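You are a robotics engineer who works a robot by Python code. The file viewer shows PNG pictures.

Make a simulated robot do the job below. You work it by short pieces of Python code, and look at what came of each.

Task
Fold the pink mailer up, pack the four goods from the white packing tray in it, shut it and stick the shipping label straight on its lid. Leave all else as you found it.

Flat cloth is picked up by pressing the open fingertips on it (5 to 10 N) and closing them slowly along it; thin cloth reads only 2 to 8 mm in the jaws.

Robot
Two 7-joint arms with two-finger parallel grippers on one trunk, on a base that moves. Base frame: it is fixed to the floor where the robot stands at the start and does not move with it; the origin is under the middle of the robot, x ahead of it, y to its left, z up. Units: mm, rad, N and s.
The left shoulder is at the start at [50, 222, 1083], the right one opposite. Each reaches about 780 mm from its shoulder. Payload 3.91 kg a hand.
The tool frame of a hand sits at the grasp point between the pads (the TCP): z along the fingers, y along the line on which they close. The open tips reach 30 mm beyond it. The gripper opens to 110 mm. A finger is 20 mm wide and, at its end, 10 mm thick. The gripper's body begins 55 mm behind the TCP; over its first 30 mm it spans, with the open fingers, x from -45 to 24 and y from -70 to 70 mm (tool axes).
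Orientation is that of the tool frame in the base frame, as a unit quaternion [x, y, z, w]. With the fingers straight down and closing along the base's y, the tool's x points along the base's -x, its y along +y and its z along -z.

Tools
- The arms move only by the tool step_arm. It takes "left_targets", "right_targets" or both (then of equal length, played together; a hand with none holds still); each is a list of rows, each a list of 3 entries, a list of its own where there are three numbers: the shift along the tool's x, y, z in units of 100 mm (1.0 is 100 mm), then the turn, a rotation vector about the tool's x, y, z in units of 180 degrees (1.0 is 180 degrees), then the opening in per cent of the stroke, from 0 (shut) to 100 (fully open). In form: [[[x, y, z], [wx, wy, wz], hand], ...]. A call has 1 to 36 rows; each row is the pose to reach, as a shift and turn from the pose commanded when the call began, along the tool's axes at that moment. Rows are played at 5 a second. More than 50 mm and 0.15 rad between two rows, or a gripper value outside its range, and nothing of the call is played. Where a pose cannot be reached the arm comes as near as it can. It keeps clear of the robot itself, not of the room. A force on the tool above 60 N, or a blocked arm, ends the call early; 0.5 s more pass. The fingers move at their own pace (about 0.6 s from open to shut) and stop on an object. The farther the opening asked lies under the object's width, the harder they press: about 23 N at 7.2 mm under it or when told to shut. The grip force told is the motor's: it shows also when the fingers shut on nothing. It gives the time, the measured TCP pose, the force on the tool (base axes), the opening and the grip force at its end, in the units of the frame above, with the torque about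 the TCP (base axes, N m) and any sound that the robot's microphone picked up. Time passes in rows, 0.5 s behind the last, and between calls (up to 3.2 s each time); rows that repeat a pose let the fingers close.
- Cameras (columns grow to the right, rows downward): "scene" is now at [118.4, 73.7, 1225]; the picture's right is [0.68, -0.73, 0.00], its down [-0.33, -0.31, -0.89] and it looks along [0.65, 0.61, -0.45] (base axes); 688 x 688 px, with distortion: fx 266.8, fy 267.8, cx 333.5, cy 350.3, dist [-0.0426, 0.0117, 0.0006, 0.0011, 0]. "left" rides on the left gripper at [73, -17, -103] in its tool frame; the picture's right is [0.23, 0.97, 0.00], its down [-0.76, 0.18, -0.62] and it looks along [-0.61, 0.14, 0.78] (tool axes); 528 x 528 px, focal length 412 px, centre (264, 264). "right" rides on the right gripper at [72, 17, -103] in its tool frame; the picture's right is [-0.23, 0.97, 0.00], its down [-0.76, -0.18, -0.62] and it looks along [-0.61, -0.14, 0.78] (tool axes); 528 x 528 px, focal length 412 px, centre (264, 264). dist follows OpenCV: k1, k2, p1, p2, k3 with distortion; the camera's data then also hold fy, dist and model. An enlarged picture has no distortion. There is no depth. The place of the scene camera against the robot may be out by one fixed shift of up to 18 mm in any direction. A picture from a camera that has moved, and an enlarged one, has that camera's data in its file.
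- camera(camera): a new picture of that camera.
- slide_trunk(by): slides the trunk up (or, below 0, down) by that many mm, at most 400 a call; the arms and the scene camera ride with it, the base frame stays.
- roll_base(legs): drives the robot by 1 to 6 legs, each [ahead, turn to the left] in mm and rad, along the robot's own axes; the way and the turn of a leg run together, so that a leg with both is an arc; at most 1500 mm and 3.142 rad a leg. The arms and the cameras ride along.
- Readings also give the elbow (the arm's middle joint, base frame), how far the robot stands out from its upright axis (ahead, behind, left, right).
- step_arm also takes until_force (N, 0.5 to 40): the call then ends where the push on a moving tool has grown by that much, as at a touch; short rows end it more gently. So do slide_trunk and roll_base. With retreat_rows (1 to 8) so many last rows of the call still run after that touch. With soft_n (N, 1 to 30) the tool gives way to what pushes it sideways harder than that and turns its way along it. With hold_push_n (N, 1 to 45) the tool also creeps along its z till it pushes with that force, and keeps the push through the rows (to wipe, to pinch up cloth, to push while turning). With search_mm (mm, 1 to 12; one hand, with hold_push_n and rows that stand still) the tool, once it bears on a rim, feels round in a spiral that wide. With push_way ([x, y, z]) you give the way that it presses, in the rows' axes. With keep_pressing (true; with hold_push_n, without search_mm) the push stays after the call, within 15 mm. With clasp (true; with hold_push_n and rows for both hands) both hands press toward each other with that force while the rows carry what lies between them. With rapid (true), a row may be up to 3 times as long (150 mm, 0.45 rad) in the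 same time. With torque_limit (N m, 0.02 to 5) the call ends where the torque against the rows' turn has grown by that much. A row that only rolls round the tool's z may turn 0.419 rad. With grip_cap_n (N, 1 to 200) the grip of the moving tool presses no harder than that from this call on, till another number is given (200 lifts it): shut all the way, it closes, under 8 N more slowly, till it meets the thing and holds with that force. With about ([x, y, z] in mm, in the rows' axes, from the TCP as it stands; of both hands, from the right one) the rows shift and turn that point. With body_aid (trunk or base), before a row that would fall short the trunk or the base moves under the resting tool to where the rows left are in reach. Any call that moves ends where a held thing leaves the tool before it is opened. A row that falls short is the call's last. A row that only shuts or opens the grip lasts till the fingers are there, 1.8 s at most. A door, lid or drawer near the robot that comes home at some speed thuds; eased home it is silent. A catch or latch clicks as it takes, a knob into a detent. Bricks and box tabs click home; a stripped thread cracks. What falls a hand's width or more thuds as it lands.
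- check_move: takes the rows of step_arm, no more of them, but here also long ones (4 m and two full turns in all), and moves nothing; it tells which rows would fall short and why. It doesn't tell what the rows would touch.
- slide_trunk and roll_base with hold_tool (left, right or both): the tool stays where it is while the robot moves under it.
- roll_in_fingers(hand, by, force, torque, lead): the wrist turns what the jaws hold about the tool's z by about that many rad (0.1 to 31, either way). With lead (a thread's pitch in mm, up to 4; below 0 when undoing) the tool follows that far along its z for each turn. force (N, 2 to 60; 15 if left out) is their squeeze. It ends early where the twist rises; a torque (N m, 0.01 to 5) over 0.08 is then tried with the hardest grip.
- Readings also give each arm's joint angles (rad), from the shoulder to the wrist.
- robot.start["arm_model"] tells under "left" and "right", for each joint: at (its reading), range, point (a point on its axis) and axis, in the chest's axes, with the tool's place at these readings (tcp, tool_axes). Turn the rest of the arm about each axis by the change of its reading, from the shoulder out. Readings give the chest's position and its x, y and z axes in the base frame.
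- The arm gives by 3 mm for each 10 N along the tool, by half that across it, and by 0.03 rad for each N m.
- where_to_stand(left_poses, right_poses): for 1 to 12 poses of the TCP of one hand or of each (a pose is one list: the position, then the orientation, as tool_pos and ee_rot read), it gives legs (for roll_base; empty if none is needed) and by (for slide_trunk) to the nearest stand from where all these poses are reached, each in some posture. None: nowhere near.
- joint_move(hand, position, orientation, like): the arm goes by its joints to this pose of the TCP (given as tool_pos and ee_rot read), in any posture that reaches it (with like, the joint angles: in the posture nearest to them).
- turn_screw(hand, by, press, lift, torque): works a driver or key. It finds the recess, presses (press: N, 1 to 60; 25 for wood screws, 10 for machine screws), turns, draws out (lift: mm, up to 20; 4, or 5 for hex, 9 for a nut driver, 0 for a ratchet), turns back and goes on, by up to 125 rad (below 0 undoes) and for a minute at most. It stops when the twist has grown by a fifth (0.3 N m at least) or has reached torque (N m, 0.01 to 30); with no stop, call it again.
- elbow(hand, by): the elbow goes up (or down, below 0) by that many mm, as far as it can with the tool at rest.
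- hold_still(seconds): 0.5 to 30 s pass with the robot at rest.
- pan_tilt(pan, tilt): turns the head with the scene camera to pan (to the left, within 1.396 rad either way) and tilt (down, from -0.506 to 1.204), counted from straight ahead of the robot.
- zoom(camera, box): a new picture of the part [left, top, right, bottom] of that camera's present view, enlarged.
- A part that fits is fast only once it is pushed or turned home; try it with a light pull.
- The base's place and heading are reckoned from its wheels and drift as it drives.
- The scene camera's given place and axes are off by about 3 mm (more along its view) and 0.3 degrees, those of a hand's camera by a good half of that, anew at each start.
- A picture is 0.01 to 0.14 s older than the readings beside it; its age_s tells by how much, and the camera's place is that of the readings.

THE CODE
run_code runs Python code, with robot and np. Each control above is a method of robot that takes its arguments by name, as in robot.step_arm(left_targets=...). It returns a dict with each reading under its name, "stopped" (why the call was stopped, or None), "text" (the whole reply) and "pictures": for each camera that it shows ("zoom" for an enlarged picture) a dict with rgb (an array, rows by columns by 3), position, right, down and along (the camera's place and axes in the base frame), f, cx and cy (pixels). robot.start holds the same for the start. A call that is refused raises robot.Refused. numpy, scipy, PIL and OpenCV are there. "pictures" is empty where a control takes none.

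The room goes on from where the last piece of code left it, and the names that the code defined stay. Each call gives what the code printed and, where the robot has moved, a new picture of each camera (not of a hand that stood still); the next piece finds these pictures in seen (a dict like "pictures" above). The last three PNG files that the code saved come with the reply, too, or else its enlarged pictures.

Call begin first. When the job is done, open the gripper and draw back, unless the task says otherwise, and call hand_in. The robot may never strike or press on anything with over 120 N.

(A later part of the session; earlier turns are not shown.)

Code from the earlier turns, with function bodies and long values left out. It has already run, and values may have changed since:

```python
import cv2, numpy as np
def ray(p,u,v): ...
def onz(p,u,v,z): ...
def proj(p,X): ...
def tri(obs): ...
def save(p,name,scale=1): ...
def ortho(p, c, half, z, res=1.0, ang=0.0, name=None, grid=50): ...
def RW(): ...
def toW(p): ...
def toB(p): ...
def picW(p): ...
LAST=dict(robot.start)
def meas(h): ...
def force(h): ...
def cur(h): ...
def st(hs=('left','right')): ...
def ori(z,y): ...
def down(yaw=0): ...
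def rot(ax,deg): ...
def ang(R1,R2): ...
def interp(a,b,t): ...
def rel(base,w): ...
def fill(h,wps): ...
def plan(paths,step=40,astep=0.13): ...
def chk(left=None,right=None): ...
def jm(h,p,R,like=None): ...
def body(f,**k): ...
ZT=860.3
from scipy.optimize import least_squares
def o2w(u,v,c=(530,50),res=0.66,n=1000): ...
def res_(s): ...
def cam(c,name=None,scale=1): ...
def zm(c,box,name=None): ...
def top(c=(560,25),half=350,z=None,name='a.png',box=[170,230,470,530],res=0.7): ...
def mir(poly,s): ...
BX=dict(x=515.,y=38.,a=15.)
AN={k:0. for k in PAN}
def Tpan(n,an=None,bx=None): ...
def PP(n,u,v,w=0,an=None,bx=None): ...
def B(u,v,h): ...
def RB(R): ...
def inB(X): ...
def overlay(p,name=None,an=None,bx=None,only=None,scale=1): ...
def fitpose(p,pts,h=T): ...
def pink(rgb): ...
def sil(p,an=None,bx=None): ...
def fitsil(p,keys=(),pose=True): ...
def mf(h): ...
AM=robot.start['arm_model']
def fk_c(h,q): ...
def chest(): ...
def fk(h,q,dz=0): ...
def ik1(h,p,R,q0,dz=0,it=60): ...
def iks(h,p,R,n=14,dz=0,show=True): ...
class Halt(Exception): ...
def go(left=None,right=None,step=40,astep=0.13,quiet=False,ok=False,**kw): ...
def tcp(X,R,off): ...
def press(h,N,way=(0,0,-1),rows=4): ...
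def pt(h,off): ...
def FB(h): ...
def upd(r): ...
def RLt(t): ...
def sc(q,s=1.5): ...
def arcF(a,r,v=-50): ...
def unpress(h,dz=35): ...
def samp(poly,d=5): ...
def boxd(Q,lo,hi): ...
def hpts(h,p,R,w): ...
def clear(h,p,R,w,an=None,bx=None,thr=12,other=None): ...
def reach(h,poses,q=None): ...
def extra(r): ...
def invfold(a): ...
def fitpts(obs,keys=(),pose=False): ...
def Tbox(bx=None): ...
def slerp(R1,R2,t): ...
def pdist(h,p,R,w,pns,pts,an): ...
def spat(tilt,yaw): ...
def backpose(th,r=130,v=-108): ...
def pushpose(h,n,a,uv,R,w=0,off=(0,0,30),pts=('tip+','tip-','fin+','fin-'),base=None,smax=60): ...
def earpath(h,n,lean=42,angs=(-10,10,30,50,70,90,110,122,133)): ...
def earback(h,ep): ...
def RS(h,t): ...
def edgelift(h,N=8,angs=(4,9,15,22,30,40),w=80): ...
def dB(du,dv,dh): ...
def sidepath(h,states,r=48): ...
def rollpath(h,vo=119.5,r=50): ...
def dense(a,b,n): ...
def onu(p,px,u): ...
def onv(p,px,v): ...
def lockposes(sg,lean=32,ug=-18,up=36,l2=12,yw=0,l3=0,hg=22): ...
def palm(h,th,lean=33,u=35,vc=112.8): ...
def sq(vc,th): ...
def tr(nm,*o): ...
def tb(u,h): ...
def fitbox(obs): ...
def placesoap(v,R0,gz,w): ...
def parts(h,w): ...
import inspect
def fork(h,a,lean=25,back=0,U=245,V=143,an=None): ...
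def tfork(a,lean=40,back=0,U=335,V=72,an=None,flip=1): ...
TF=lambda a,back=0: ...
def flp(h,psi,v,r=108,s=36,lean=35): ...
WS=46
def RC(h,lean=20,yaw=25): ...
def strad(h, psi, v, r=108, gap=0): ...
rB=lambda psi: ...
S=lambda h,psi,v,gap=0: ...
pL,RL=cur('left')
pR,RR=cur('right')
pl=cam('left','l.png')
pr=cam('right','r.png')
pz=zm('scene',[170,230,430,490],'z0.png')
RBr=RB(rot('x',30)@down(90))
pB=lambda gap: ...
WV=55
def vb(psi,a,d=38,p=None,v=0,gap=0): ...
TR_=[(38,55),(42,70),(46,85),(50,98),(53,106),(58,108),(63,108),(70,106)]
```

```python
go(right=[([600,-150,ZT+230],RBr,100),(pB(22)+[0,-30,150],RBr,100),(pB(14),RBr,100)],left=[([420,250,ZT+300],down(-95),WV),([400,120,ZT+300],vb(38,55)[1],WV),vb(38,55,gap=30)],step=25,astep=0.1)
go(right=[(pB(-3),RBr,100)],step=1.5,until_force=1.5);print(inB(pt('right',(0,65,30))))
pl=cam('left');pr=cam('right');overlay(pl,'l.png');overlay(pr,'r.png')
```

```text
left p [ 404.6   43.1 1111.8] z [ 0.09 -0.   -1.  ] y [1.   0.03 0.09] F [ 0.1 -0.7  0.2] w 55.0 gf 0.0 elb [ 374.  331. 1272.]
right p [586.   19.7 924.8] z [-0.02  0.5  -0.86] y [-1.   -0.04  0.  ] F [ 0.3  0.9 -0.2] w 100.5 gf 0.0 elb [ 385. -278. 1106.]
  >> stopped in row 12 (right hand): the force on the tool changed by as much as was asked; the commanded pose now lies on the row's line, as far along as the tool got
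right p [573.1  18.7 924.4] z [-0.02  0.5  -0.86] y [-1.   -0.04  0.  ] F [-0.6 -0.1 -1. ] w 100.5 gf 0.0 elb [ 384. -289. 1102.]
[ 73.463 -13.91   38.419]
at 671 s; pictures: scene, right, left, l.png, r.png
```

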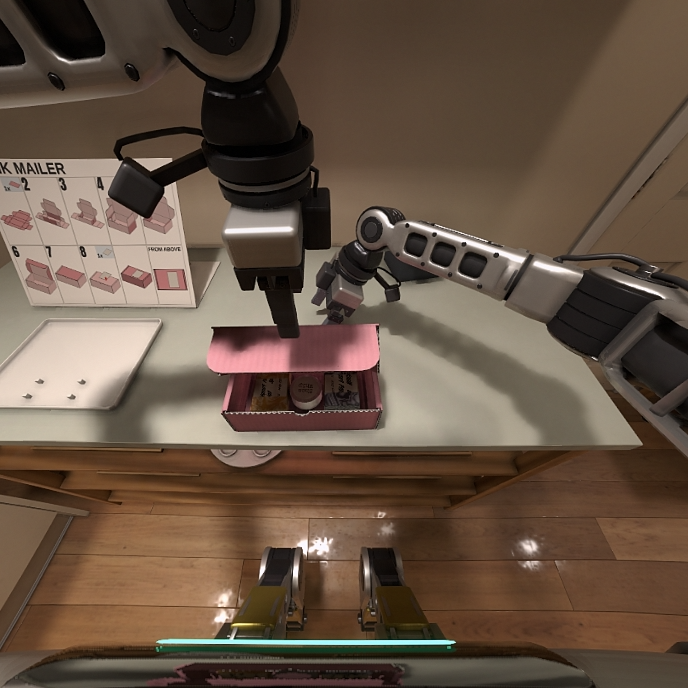

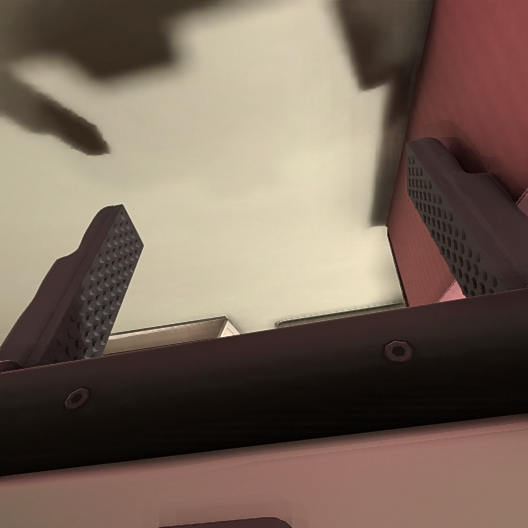

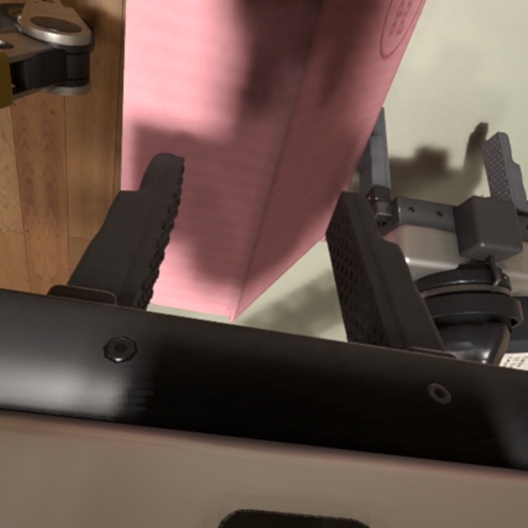

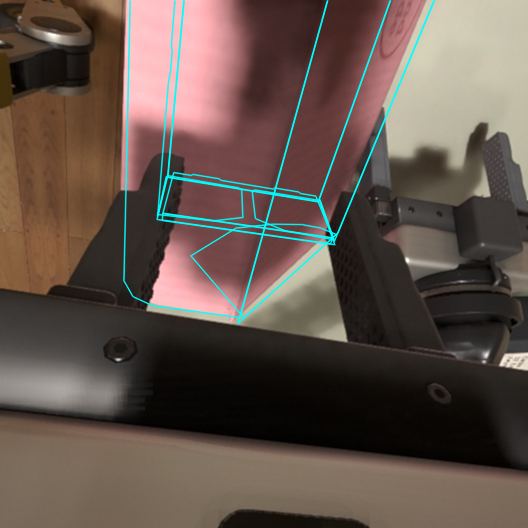

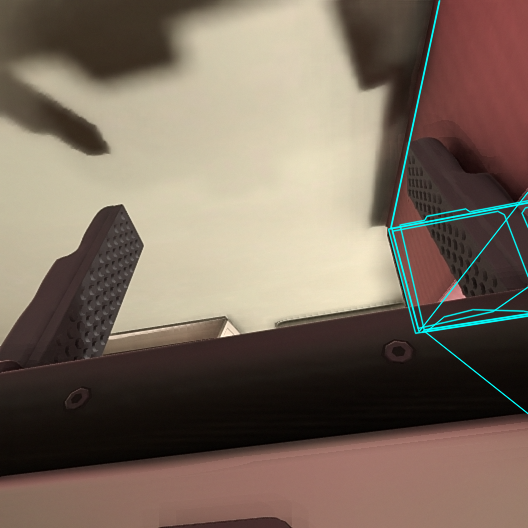

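```python
def seg(t0,t1,n,**k): return [vb(t0[0]+(t1[0]-t0[0])*i/n,t0[1]+(t1[1]-t0[1])*i/n,**k) for i in range(1,n+1)]
go(left=[vb(38,55,gap=12),vb(38,55,gap=4)]+seg((38,55),(42,70),5)+seg((42,70),(46,85),5))
go(left=seg((46,85),(50,98),5)+seg((50,98),(54,107),5));st(['right'])
an=dict(AN,lid=54,tuck=107)
pl=cam('left');overlay(pl,'l.png',an=an,only=['lid','tuck','F'])
pz=zm('scene',[200,300,400,460],'z0.png');overlay(pz,'z.png',an=an,only=['lid','tuck','F'])
```

```text
left p [ 397.4   42.1 1045.9] z [ 0.08 -0.01 -1.  ] y [1.   0.03 0.08] F [-2.4 -0.2  2.3] w 55.6 gf 0.7 elb [ 381.  331. 1236.]
left p [ 396.8   41.7 1021.8] z [ 0.18 -0.   -0.98] y [0.98 0.03 0.18] F [-3.3 -3.3  3.1] w 55.5 gf 1.0 elb [ 383.  329. 1228.]
right p [573.   18.7 924.7] z [-0.02  0.5  -0.86] y [-1.   -0.04  0.  ] F [0.  0.5 0.5] w 100.4 gf 0.1 elb [ 384. -289. 1102.]
at 677 s; pictures: scene, left, l.png, z0.png, z.png
```

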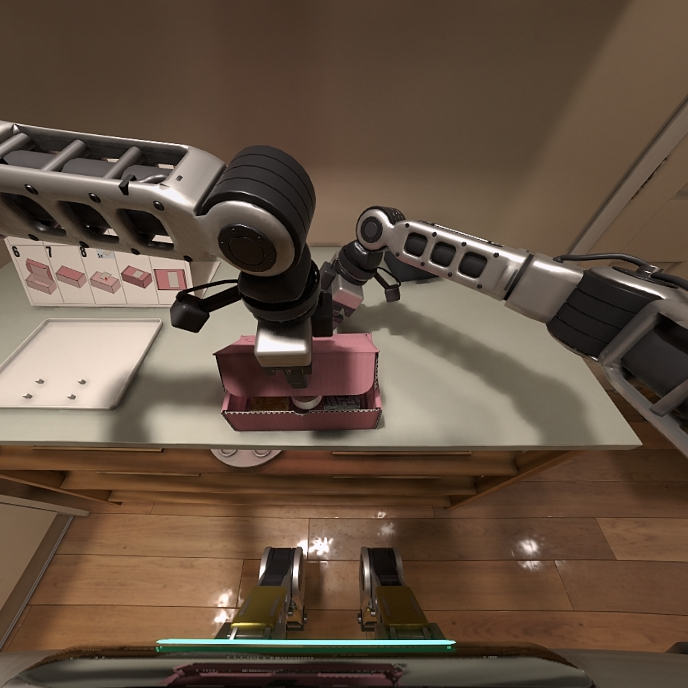

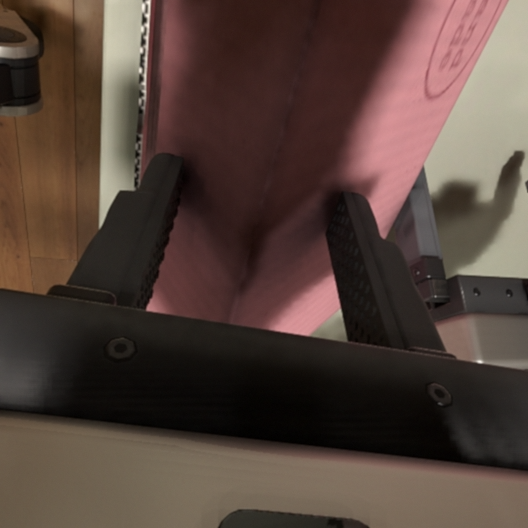

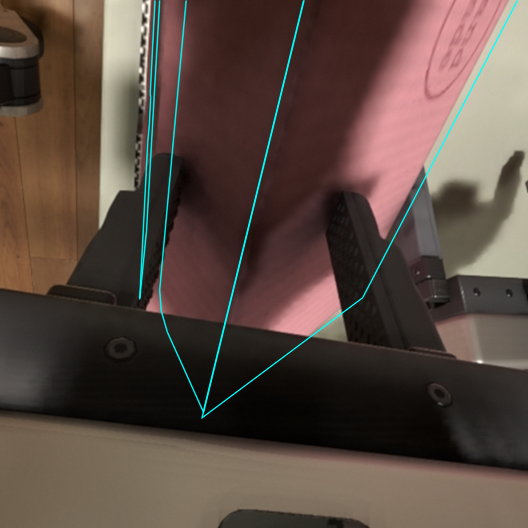

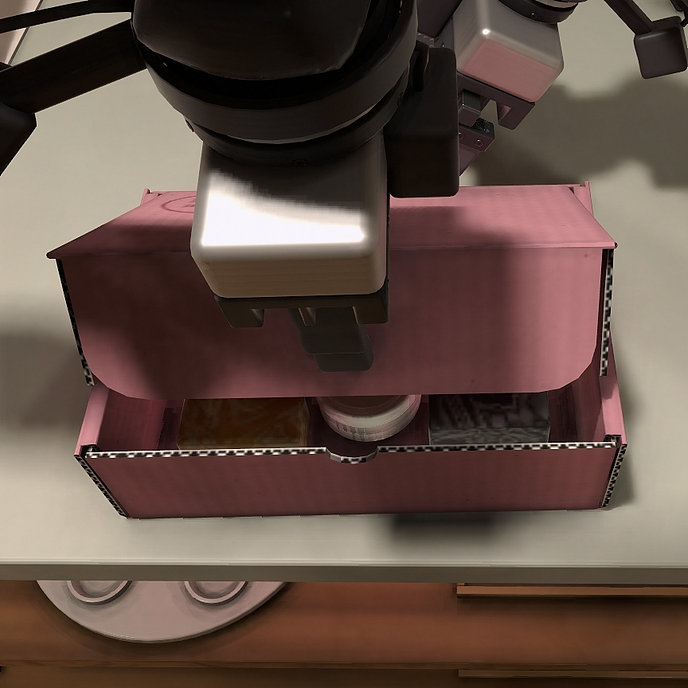

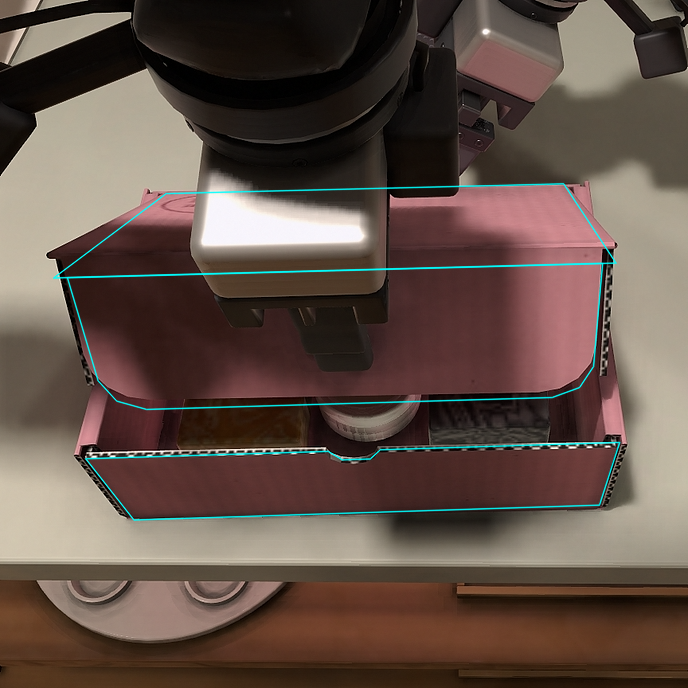

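```python
def fitlines(lines,pts,keys,pose=True,apply=True):
    def un(s):
        an=dict(AN);bx=dict(BX)
        if pose: bx.update(x=s[0],y=s[1],a=s[2])
        for k,v in zip(keys,s[3 if pose else 0:]): an[k]=v
        return an,bx
    def rs(s):
        an,bx=un(s);o=[]
        for p,n,uv,px in pts:
            X=PP(n,*uv,an,bx);o+=list((proj(p,X)[0]-px)*np.linalg.norm(X-p['position'])/p['f'])
        for p,n,a,b,pxs in lines:
            A=PP(n,*a,an,bx);Bq=PP(n,*b,an,bx);pa,pb=proj(p,A)[0],proj(p,Bq)[0];d=(pb-pa)/np.linalg.norm(pb-pa)
            for px in pxs: o.append((d[0]*(px[1]-pa[1])-d[1]*(px[0]-pa[0]))*np.linalg.norm((A+Bq)/2-p['position'])/p['f'])
        if pose: o.append(0.05*(s[1]-BX['y']))
        return o
    f=least_squares(rs,([BX['x'],BX['y'],BX['a']] if pose else [])+[AN[k] for k in keys]);an,bx=un(f.x)
    if apply: AN.update(an);BX.update(bx)
    print({k:round(float(v),1) for k,v in bx.items()},{k:round(float(an[k]),1) for k in keys},f.fun.round(1))
    return an,bx
AN.update(lid=51,tuck=102)
LL=[(pl,'lid',(289,40,-2),(289,-40,-2),[(318,0),(232,320)]),(pl,'tuck',(354,40,-3),(354,-40,-3),[(162,0),(157,150)]),(pl,'F',(-144,40,0),(-144,-40,0),[(150,0),(141,190)]),(pl,'lid',(143,60,-2),(143,-40,-2),[(505,0),(420,178)])]
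fitlines(LL,[],('lid','tuck'),apply=False)
PZ=[(pz,'lid',(289,103,-2),(48,257)),(pz,'lid',(289,-103,-2),(617,246)),(pz,'F',(-144,0,0),(353,447)),(pz,'base',(-75,118,-3),(126,518)),(pz,'base',(-75,-118,-3),(607,509)),(pz,'base',(-75,118,72),(77,455)),(pz,'base',(-75,-118,72),(626,444))]
LZ=[(pz,'tuck',(354,60,-3),(354,-60,-3),[(150,398),(520,394)]),(pz,'lid',(143,60,-2),(143,-60,-2),[(165,191),(560,186)])]
fitlines(LZ,PZ,('lid','tuck'),apply=False)
pq=zm('left',[100,0,260,160],'q.png')
```

```text
{'x': 429.2, 'y': 62.5, 'a': 3.0} {'lid': 51.1, 'tuck': 105.7} [-0.8  1.5  0.3 -0.3 -3.7 -0.9  3.7  1.8  1. ]
{'x': 434.1, 'y': 42.5, 'a': 1.1} {'lid': 52.0, 'tuck': 108.9} [ 2.2 -0.6 -1.1  0.3 -0.1  1.  -1.6  1.8  1.1  1.5 -2.9 -0.8  2.6 -0.4 -0.5  0.5  2.4  2.8 -0. ]
at 677 s; pictures: q.png
```

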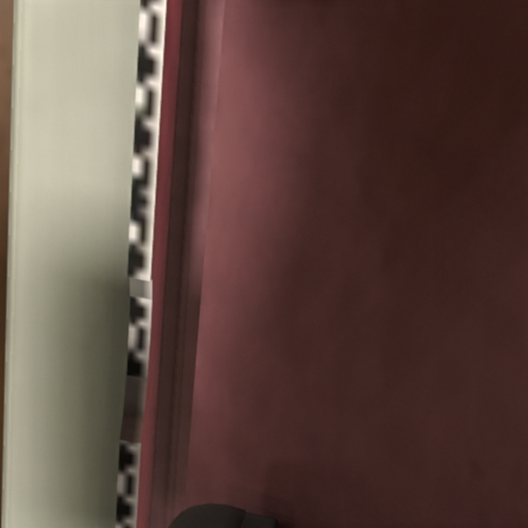

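```python
go(left=seg((54,107),(64,108),7));st(['right'])
pq=zm('left',[80,0,280,200],'q.png')
pz=zm('scene',[200,300,400,460],'z0.png')
```

```text
left p [383.5  41.9 999.2] z [ 0.35  0.   -0.94] y [0.94 0.03 0.35] F [-2.8 -0.9  2.1] w 55.5 gf 1.2 elb [ 388.  317. 1228.]
right p [573.1  18.7 924.7] z [-0.02  0.5  -0.86] y [-1.   -0.04  0.  ] F [ 0.8  0.9 -0.1] w 100.4 gf 0.1 elb [ 383. -289. 1100.]
at 678 s; pictures: scene, left, q.png, z0.png
```

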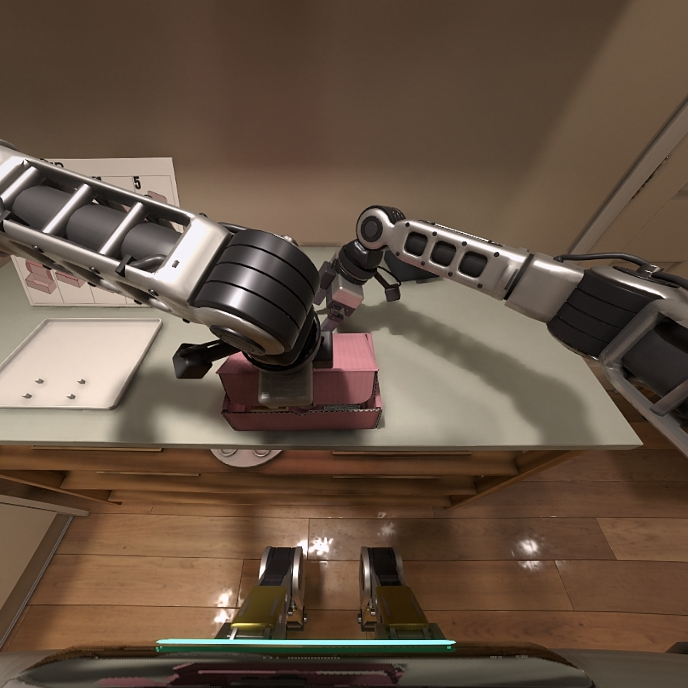

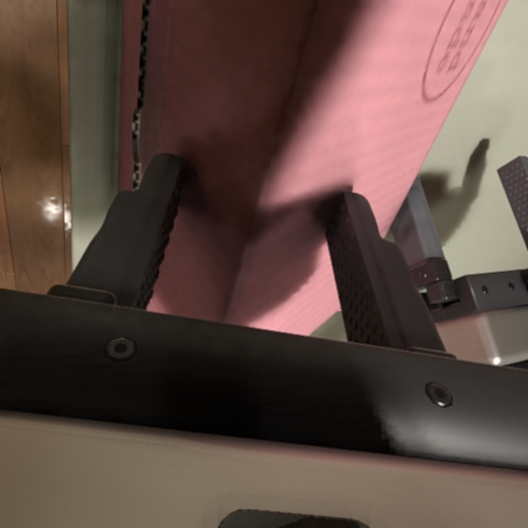

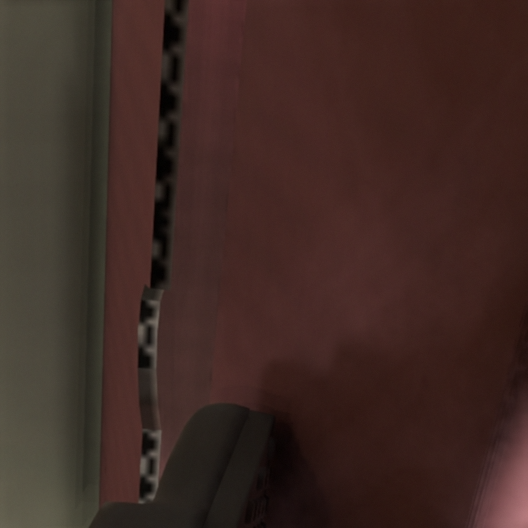

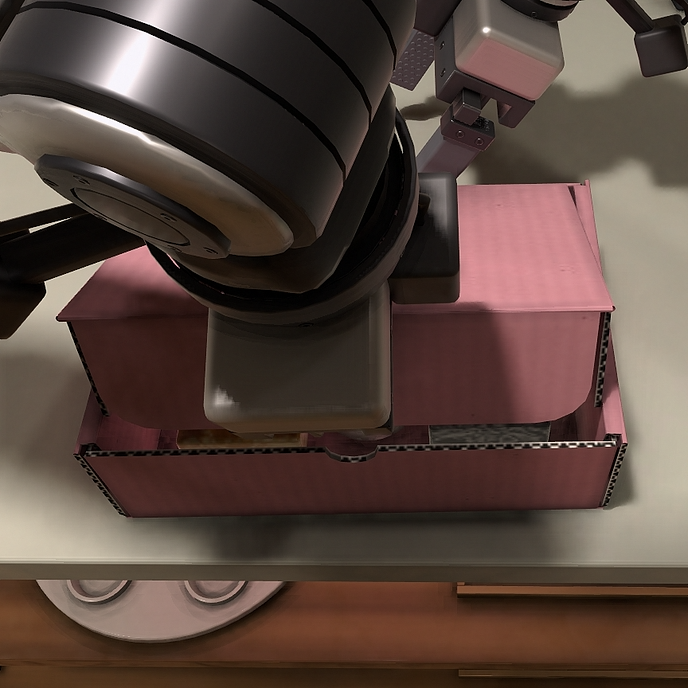

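```python
go(left=seg((64,108),(72,104),6));st(['right'])
pq=zm('left',[80,0,280,200],'q.png')
pz=zm('scene',[200,300,400,460],'z0.png')
print(inB(pt('left',(0,WV/2,30))),inB(pt('left',(0,-WV/2,30))))
```

```text
left p [373.8  41.9 982.8] z [ 0.48  0.01 -0.88] y [0.87 0.03 0.48] F [-1.8  0.7  1.7] w 55.4 gf 1.8 elb [ 398.  298. 1218.]
right p [573.2  18.8 924.6] z [-0.02  0.5  -0.86] y [-1.   -0.04  0.  ] F [0.6 0.3 0.4] w 100.4 gf 0.0 elb [ 383. -289. 1100.]
[-21.269   0.617 109.538] [-69.412   0.437  82.944]
at 680 s; pictures: scene, left, q.png, z0.png
```

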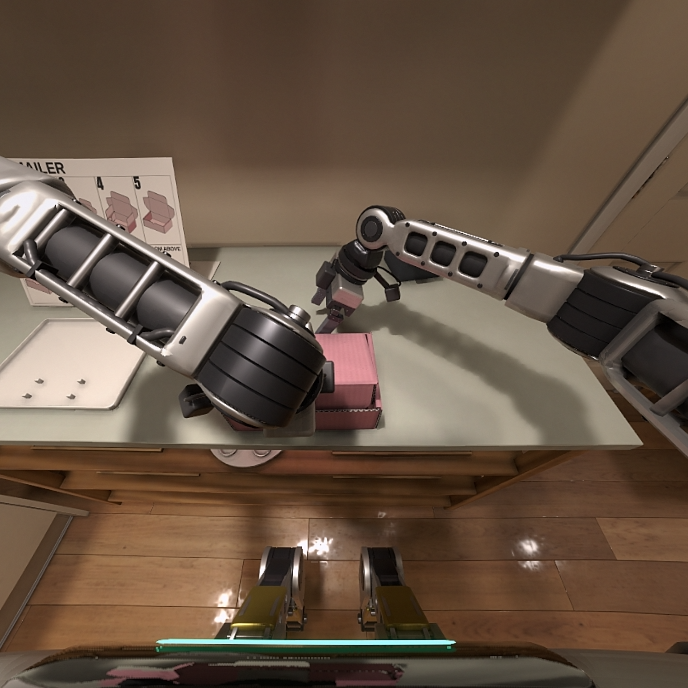

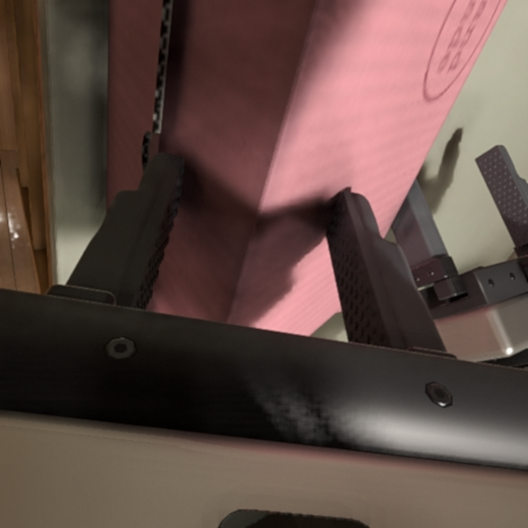

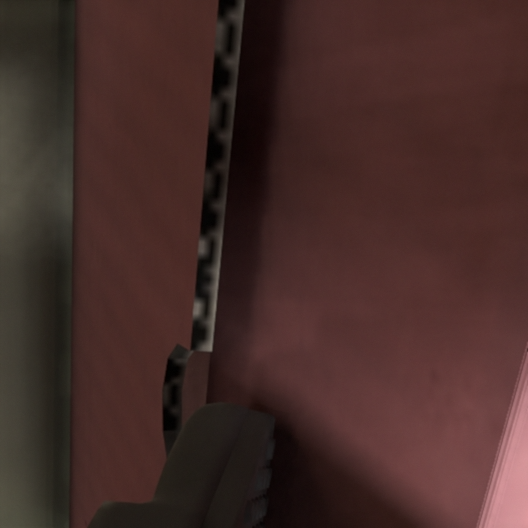

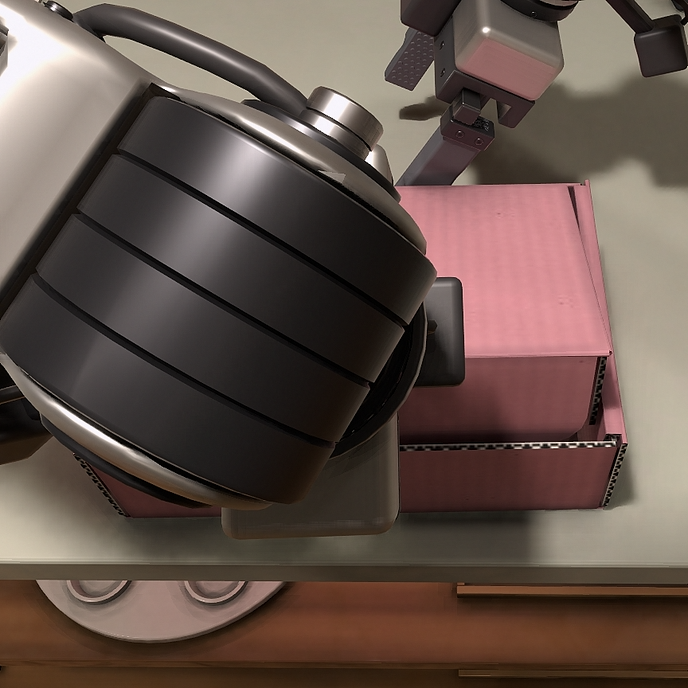

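```python
p,R=cur('left');G0=inB(p+R@np.array([0,WV/2,30]));print(G0)
def gp(u,h,pp,w):
    R=RB(rot('y',-pp)@down(-90));return tcp(B(u,0,h),R,(0,w/2,30)),R,w
go(left=[gp(G0[0],G0[2]-i*0.5,29-21*i/6,WV+(0,0,0,5,10,15,15)[i]) for i in range(1,7)])
r_=np.hypot(73.5-G0[0],G0[2]-73.5)
for hs in ([104,101,98,95,92],[89,86,83,80]):
    go(left=[gp(73.5-np.sqrt(r_**2-(h-73.5)**2),h,8,70) for h in hs],until_force=10);print(inB(pt('left',(0,35,30))))
    if LAST['stopped']: break
pz=zm('scene',[200,300,400,460],'z0.png')
```

```text
[-20.991   0.    106.965]
left p [376.4  41.9 992. ] z [ 0.14 -0.   -0.99] y [0.99 0.03 0.14] F [1.8 0.7 3.7] w 70.9 gf 1.5 elb [ 385.  324. 1215.]
left p [370.2  42.1 978.9] z [ 0.14 -0.   -0.99] y [0.99 0.03 0.14] F [0.4 0.8 2.5] w 70.9 gf 0.7 elb [ 388.  325. 1204.]
[-24.585   1.007  93.9  ]
left p [369.3  41.5 967.1] z [ 0.14 -0.   -0.99] y [0.99 0.03 0.14] F [-1.2  0.8  3.2] w 70.3 gf 0.0 elb [ 390.  324. 1202.]
[-25.448   0.446  82.1  ]
at 684 s; pictures: scene, left, z0.png
```

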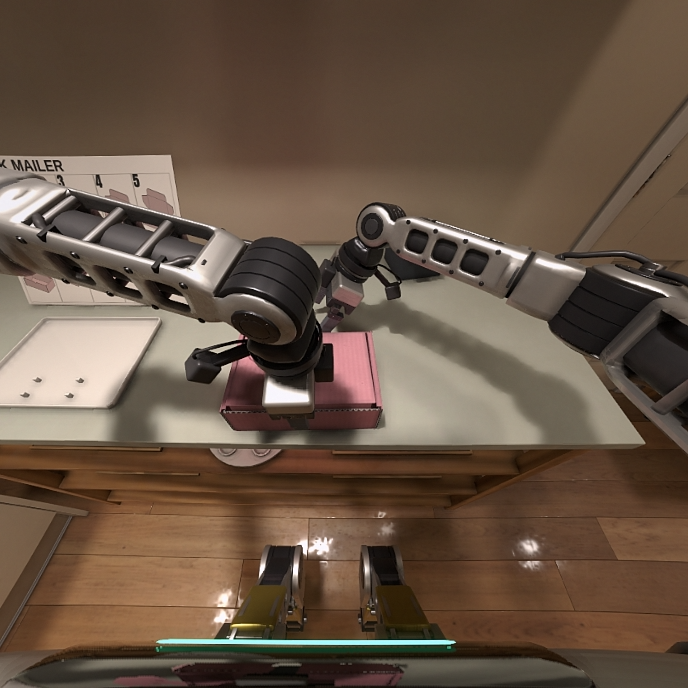

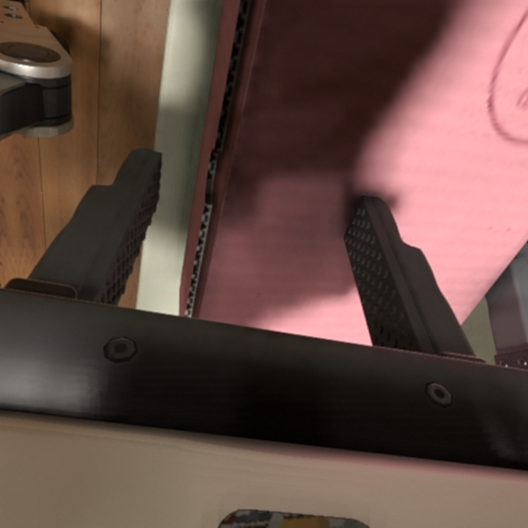

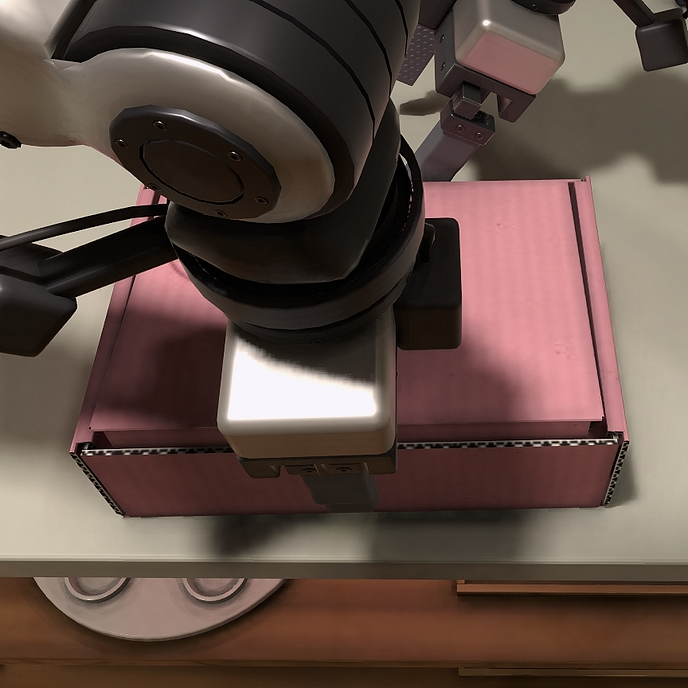

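```python
for h in (78,76,74,72,70.5):
    go(left=[gp(-26.5,h,8,70)],until_force=8,quiet=True);print(h,inB(pt('left',(0,35,30))).round(1),force('left').round(1),LAST['stopped'])
    if LAST['stopped'] or force('left')[2]>8: break
pz=zm('scene',[200,300,400,460],'z0.png')
```

```text
78 [-25.7   0.8  79.4] [0.3 1.1 2.4] None
76 [-25.2   0.4  77.9] [ 0.2 -0.1  2.8] None
74 [-26.5   1.1  76.8] [ 0.4 -0.1  2.9] None
72 [-26.1  -1.4  74.1] [-1.2 -0.2  1.1] None
70.5 [-25.1  -0.1  73.2] [-1.1  0.4  2.6] None
at 687 s; pictures: scene, left, z0.png
```

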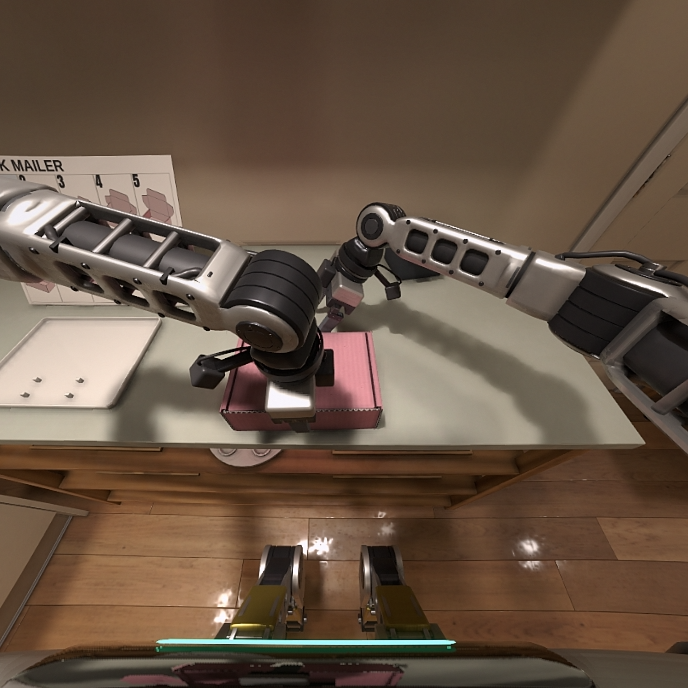

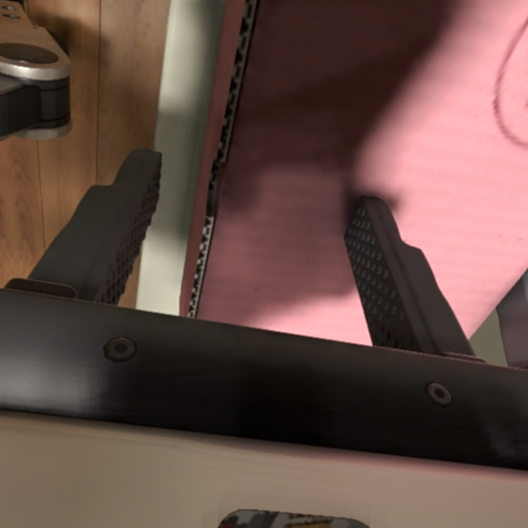

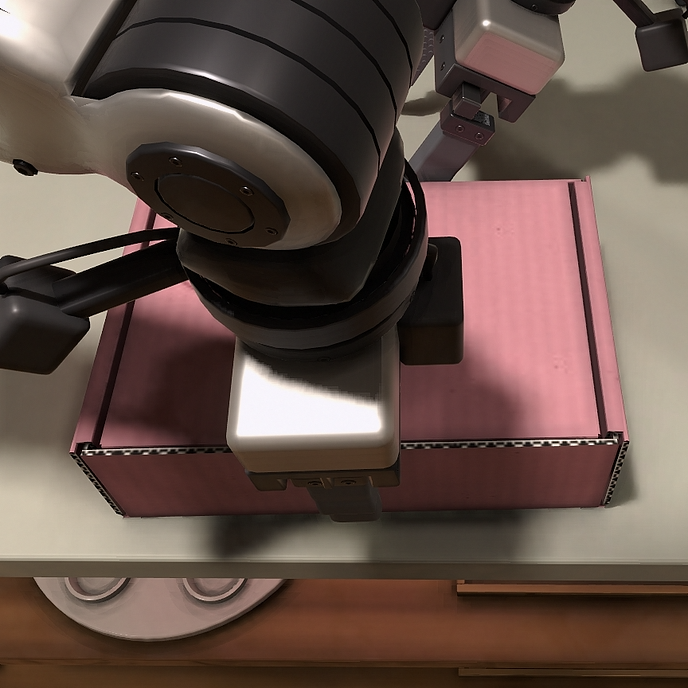

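```python
for h in (69,67.5):
    go(left=[gp(-26.5,h,8,70)],until_force=6,quiet=True);print(h,inB(pt('left',(0,35,30))).round(1),force('left').round(1),LAST['stopped'])
    if LAST['stopped'] or force('left')[2]>7: break
for i in range(2):
    robot_r=upd(robot.hold_still(seconds=5));print(force('left').round(1))
for h in (71,73,75,78,82):
    go(left=[gp(-26.5,h,8,70)]*3,quiet=True);print(h,inB(pt('left',(0,35,30))).round(1),force('left').round(1))
go(left=[gp(-26.5,130,8,70),(B(-20,230,170),RB(down(-90)),70)],right=[(pB(25),RBr,100),(pB(30)+[0,-40,130],RBr,100)],step=20)
pz=zm('scene',[200,300,400,460],'z0.png')
```

```text
69 [-24.7   1.   71.6] [-0.3 -0.1  2.1] None
67.5 [-25.9   0.   70.6] [0.  0.5 3.5] None
[0.1 0.4 3.3]
[-0.4 -0.   3.6]
71 [-25.9  -1.   72.4] [-0.5  0.3  0.8]
73 [-26.1   0.3  73.8] [-0.2 -0.6 -0.7]
75 [-26.   -0.5  75.8] [-0.9 -0.7  0. ]
78 [-26.   -1.   78.9] [ 0.4 -0.2 -0.4]
82 [-24.4   0.1  83.1] [-0.2  0.7  0.4]
left p [ 406.   273.4 1029.7] z [ 0.   -0.01 -1.  ] y [1.   0.03 0.  ] F [ 1.2  0.9 -0.4] w 70.4 gf 0.1 elb [ 224.  499. 1203.]
right p [ 605.   -17.6 1054. ] z [-0.01  0.5  -0.86] y [-1.   -0.03 -0.  ] F [ 0.  -0.4  0.7] w 100.5 gf 0.1 elb [ 394. -297. 1159.]
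at 705 s; pictures: scene, right, left, z0.png
```

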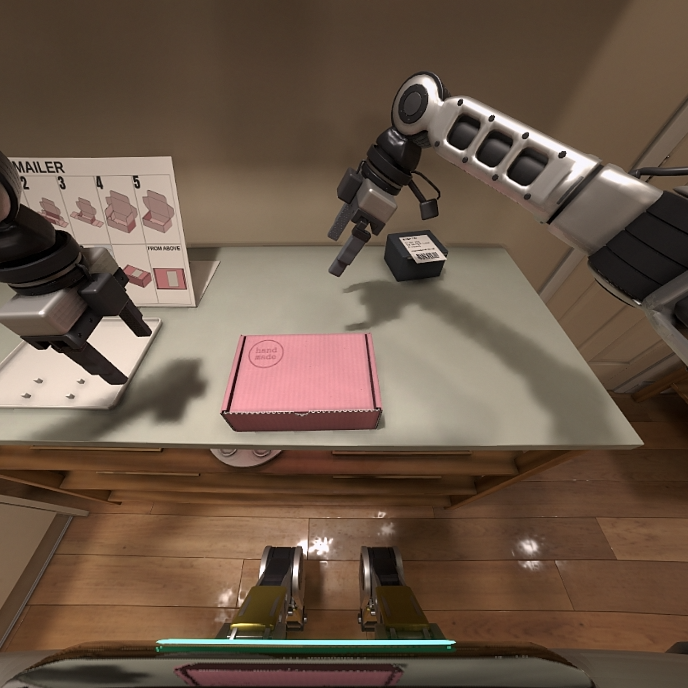

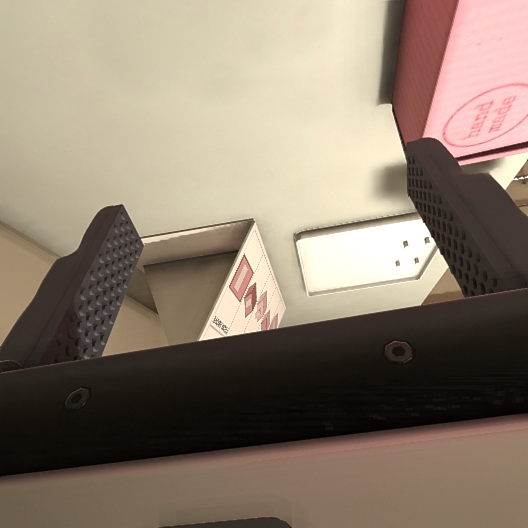

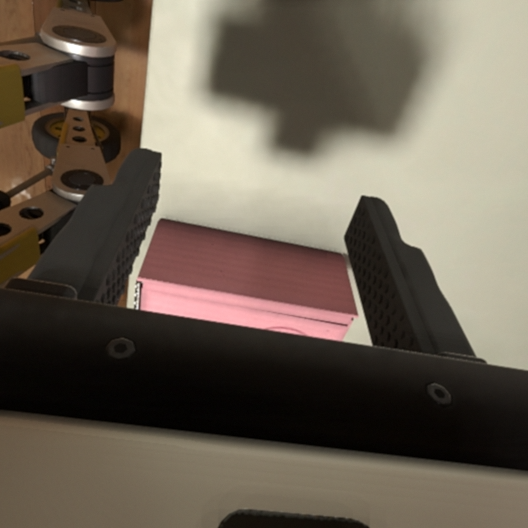

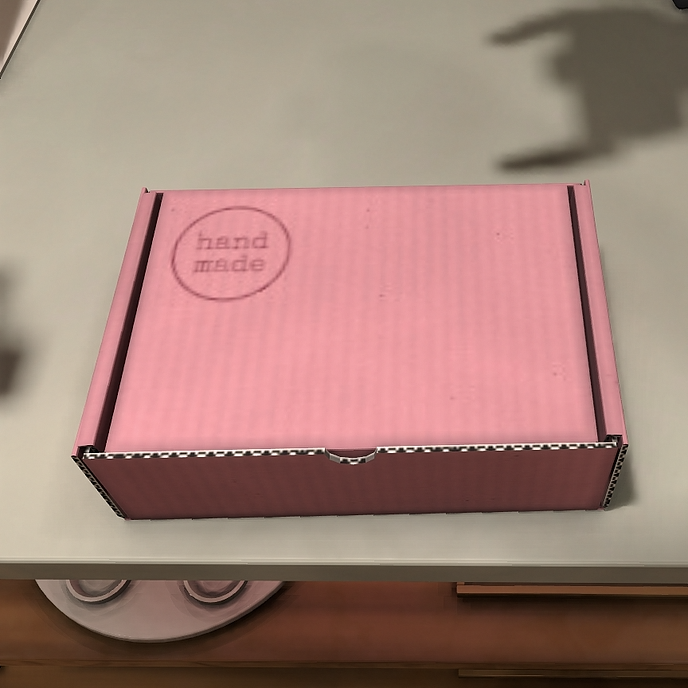

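```python
go(left=[([400,330,ZT+300],down(-45),26)],right=[([560,-230,ZT+260],RB(rot('y',-35)@down(0)),60)],step=30,astep=0.12)
pd=zm('scene',[375,215,460,300],'d.png')
pc=zm('scene',[140,240,200,300],'c.png')
pr=cam('right','r.png')
```

```text
left p [ 402.5  332.8 1160.2] z [ 0.   -0.01 -1.  ] y [ 0.71  0.71 -0.  ] F [0.6 1.4 0.3] w 26.1 gf 0.1 elb [ 201.  506. 1236.]
right p [ 559.1 -229.3 1121.2] z [ 0.57  0.02 -0.82] y [-0.03  1.   -0.  ] F [-0.2  1.4  0. ] w 60.2 gf 0.1 elb [ 288. -457. 1193.]
at 708 s; pictures: scene, right, left, d.png, c.png, r.png
```

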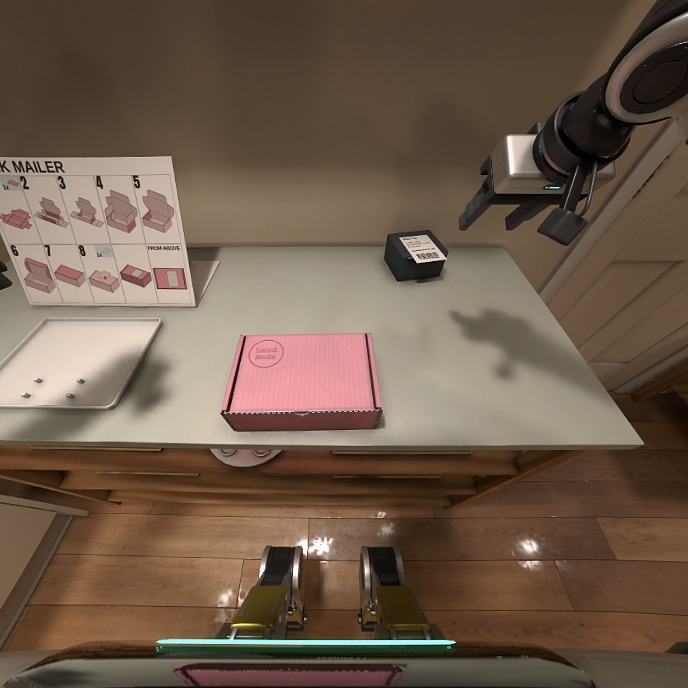

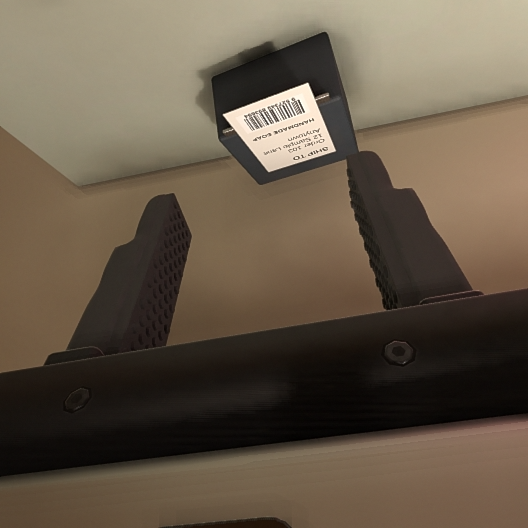

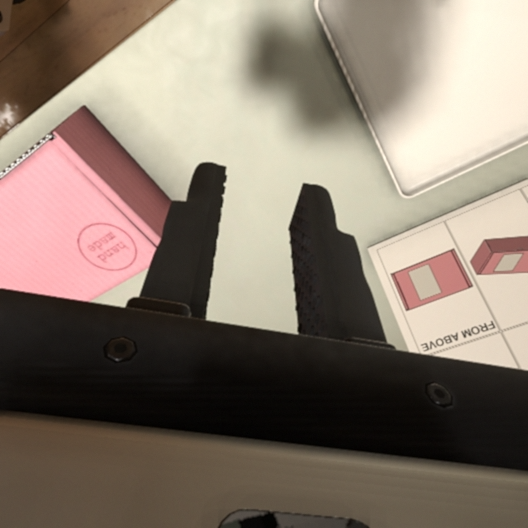

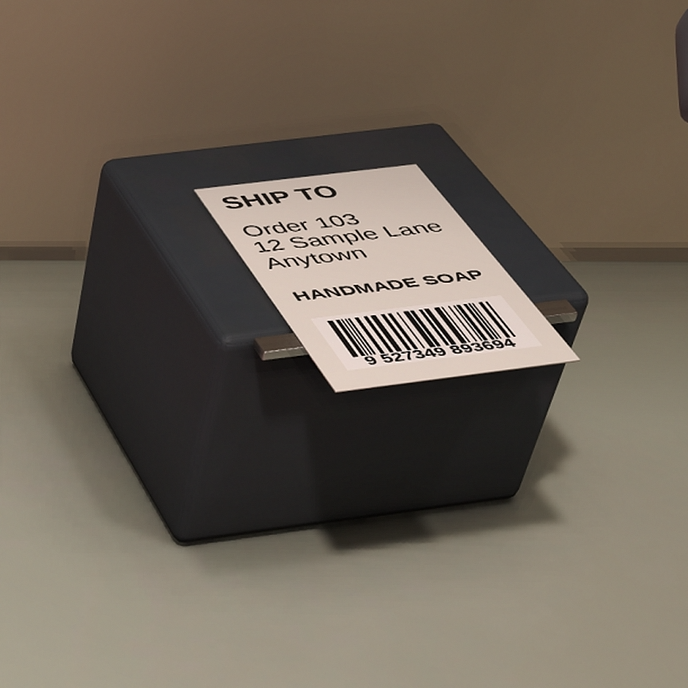

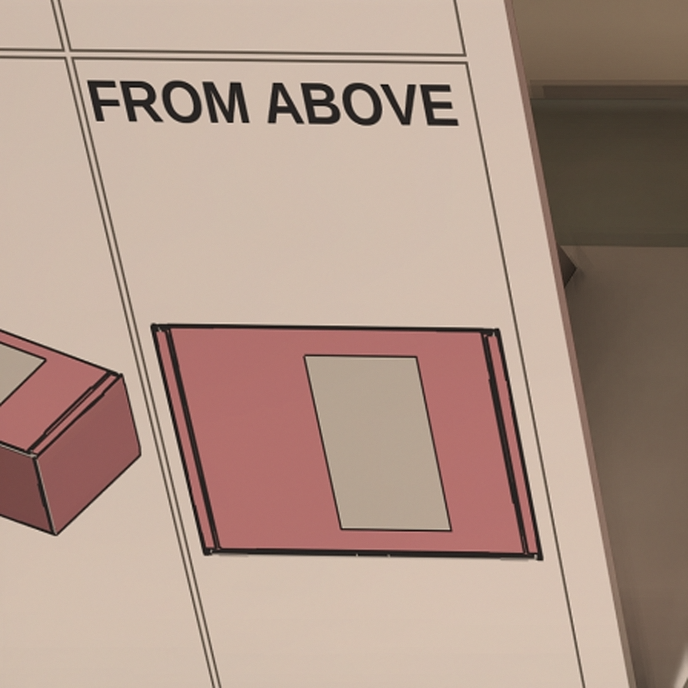

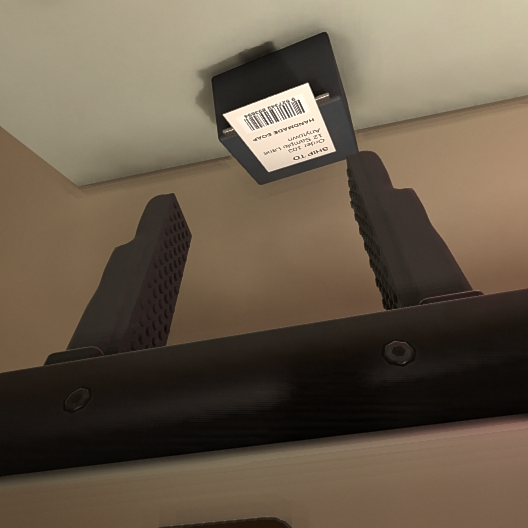

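```python
H=cv2.getPerspectiveTransform(np.float32([(152,325),(498,330),(542,559),(205,553)]),np.float32([(76.5,119),(76.5,-119),(-76.5,-119),(-76.5,119)]))
print(cv2.perspectiveTransform(np.float32([[(305,355),(416,357),(451,531),(342,529)]]),H)[0])
pq=zm('right',[190,20,380,210],'q.png')
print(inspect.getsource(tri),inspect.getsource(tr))
```

```text
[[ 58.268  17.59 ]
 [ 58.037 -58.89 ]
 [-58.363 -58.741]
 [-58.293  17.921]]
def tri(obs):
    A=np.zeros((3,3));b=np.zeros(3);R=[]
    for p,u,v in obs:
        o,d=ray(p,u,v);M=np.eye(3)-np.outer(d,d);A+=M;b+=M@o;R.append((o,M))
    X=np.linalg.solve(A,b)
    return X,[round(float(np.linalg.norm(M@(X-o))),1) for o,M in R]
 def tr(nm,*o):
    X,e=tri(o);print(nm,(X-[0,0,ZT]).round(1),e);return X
at 708 s; pictures: q.png
```

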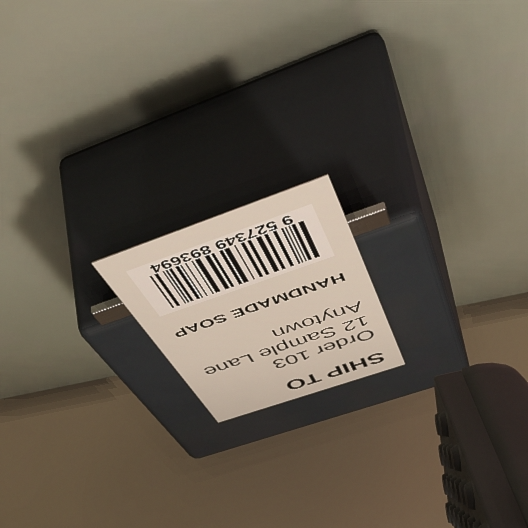

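```python
LFL=tr('FL',(pd,336,391),(pq,328,175));LFR=tr('FR',(pd,580,360),(pq,92,263));LBL=tr('BL',(pd,194,189),(pq,404,364));LBR=tr('BR',(pd,416,164),(pq,218,422))
b1=tr('barL',(pd,262,351),(pq,386,207));b2=tr('barR',(pd,576,314),(pq,92,311))
tr('dFL',(pd,183,544),(pq,378,32));tr('dFR',(pd,513,496),(pq,62,160));tr('dBR',(pd,439,125),(pq,195,457));tr('dTFR',(pd,587,296),(pq,79,330))
print(np.linalg.norm(LFL-LFR),np.linalg.norm(LBL-LBR),np.linalg.norm(LFL-LBL),np.linalg.norm(LFR-LBR))
d=(LBL+LBR-LFL-LFR);print(np.degrees(np.arctan2(d[1],d[0])),(LFL+LFR)/2,((b1+b2)/2-(LFL+LFR)/2)@d/np.linalg.norm(d))
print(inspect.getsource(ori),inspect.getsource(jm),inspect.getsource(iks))
print(AM['right']['range'],AM['left']['range'])
```

```text
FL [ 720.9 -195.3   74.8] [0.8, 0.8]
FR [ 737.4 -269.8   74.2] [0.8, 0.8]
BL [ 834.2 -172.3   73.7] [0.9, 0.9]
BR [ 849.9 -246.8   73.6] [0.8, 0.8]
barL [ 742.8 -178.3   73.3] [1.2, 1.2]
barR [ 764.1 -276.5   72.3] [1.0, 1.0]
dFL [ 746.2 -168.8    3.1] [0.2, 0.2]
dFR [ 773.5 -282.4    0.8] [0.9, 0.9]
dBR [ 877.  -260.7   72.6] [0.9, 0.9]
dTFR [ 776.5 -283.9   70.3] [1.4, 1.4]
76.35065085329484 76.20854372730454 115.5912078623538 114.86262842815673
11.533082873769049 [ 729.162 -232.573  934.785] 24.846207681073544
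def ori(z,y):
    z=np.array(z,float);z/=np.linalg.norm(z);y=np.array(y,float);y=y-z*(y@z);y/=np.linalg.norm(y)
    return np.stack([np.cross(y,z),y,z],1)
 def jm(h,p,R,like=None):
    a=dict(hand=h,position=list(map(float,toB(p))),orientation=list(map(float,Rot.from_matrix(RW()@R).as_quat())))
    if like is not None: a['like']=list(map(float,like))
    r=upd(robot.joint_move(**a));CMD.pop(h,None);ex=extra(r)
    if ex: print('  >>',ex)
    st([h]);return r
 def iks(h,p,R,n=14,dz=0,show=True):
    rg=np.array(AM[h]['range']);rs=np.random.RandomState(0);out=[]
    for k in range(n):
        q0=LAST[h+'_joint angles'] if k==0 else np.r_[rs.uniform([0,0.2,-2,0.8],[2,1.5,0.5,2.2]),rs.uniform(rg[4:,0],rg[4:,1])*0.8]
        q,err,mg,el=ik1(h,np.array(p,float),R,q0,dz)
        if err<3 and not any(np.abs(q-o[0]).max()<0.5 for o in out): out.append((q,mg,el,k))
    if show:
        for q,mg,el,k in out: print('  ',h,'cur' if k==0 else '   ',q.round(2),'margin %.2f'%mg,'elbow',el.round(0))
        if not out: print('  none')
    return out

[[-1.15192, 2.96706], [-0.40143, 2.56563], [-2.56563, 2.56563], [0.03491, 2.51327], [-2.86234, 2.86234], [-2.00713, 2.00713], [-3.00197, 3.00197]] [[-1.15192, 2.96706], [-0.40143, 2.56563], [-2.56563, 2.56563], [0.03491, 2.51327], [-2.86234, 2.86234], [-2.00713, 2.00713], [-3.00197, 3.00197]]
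at 708 s; pictures: none, as the robot has not moved
```

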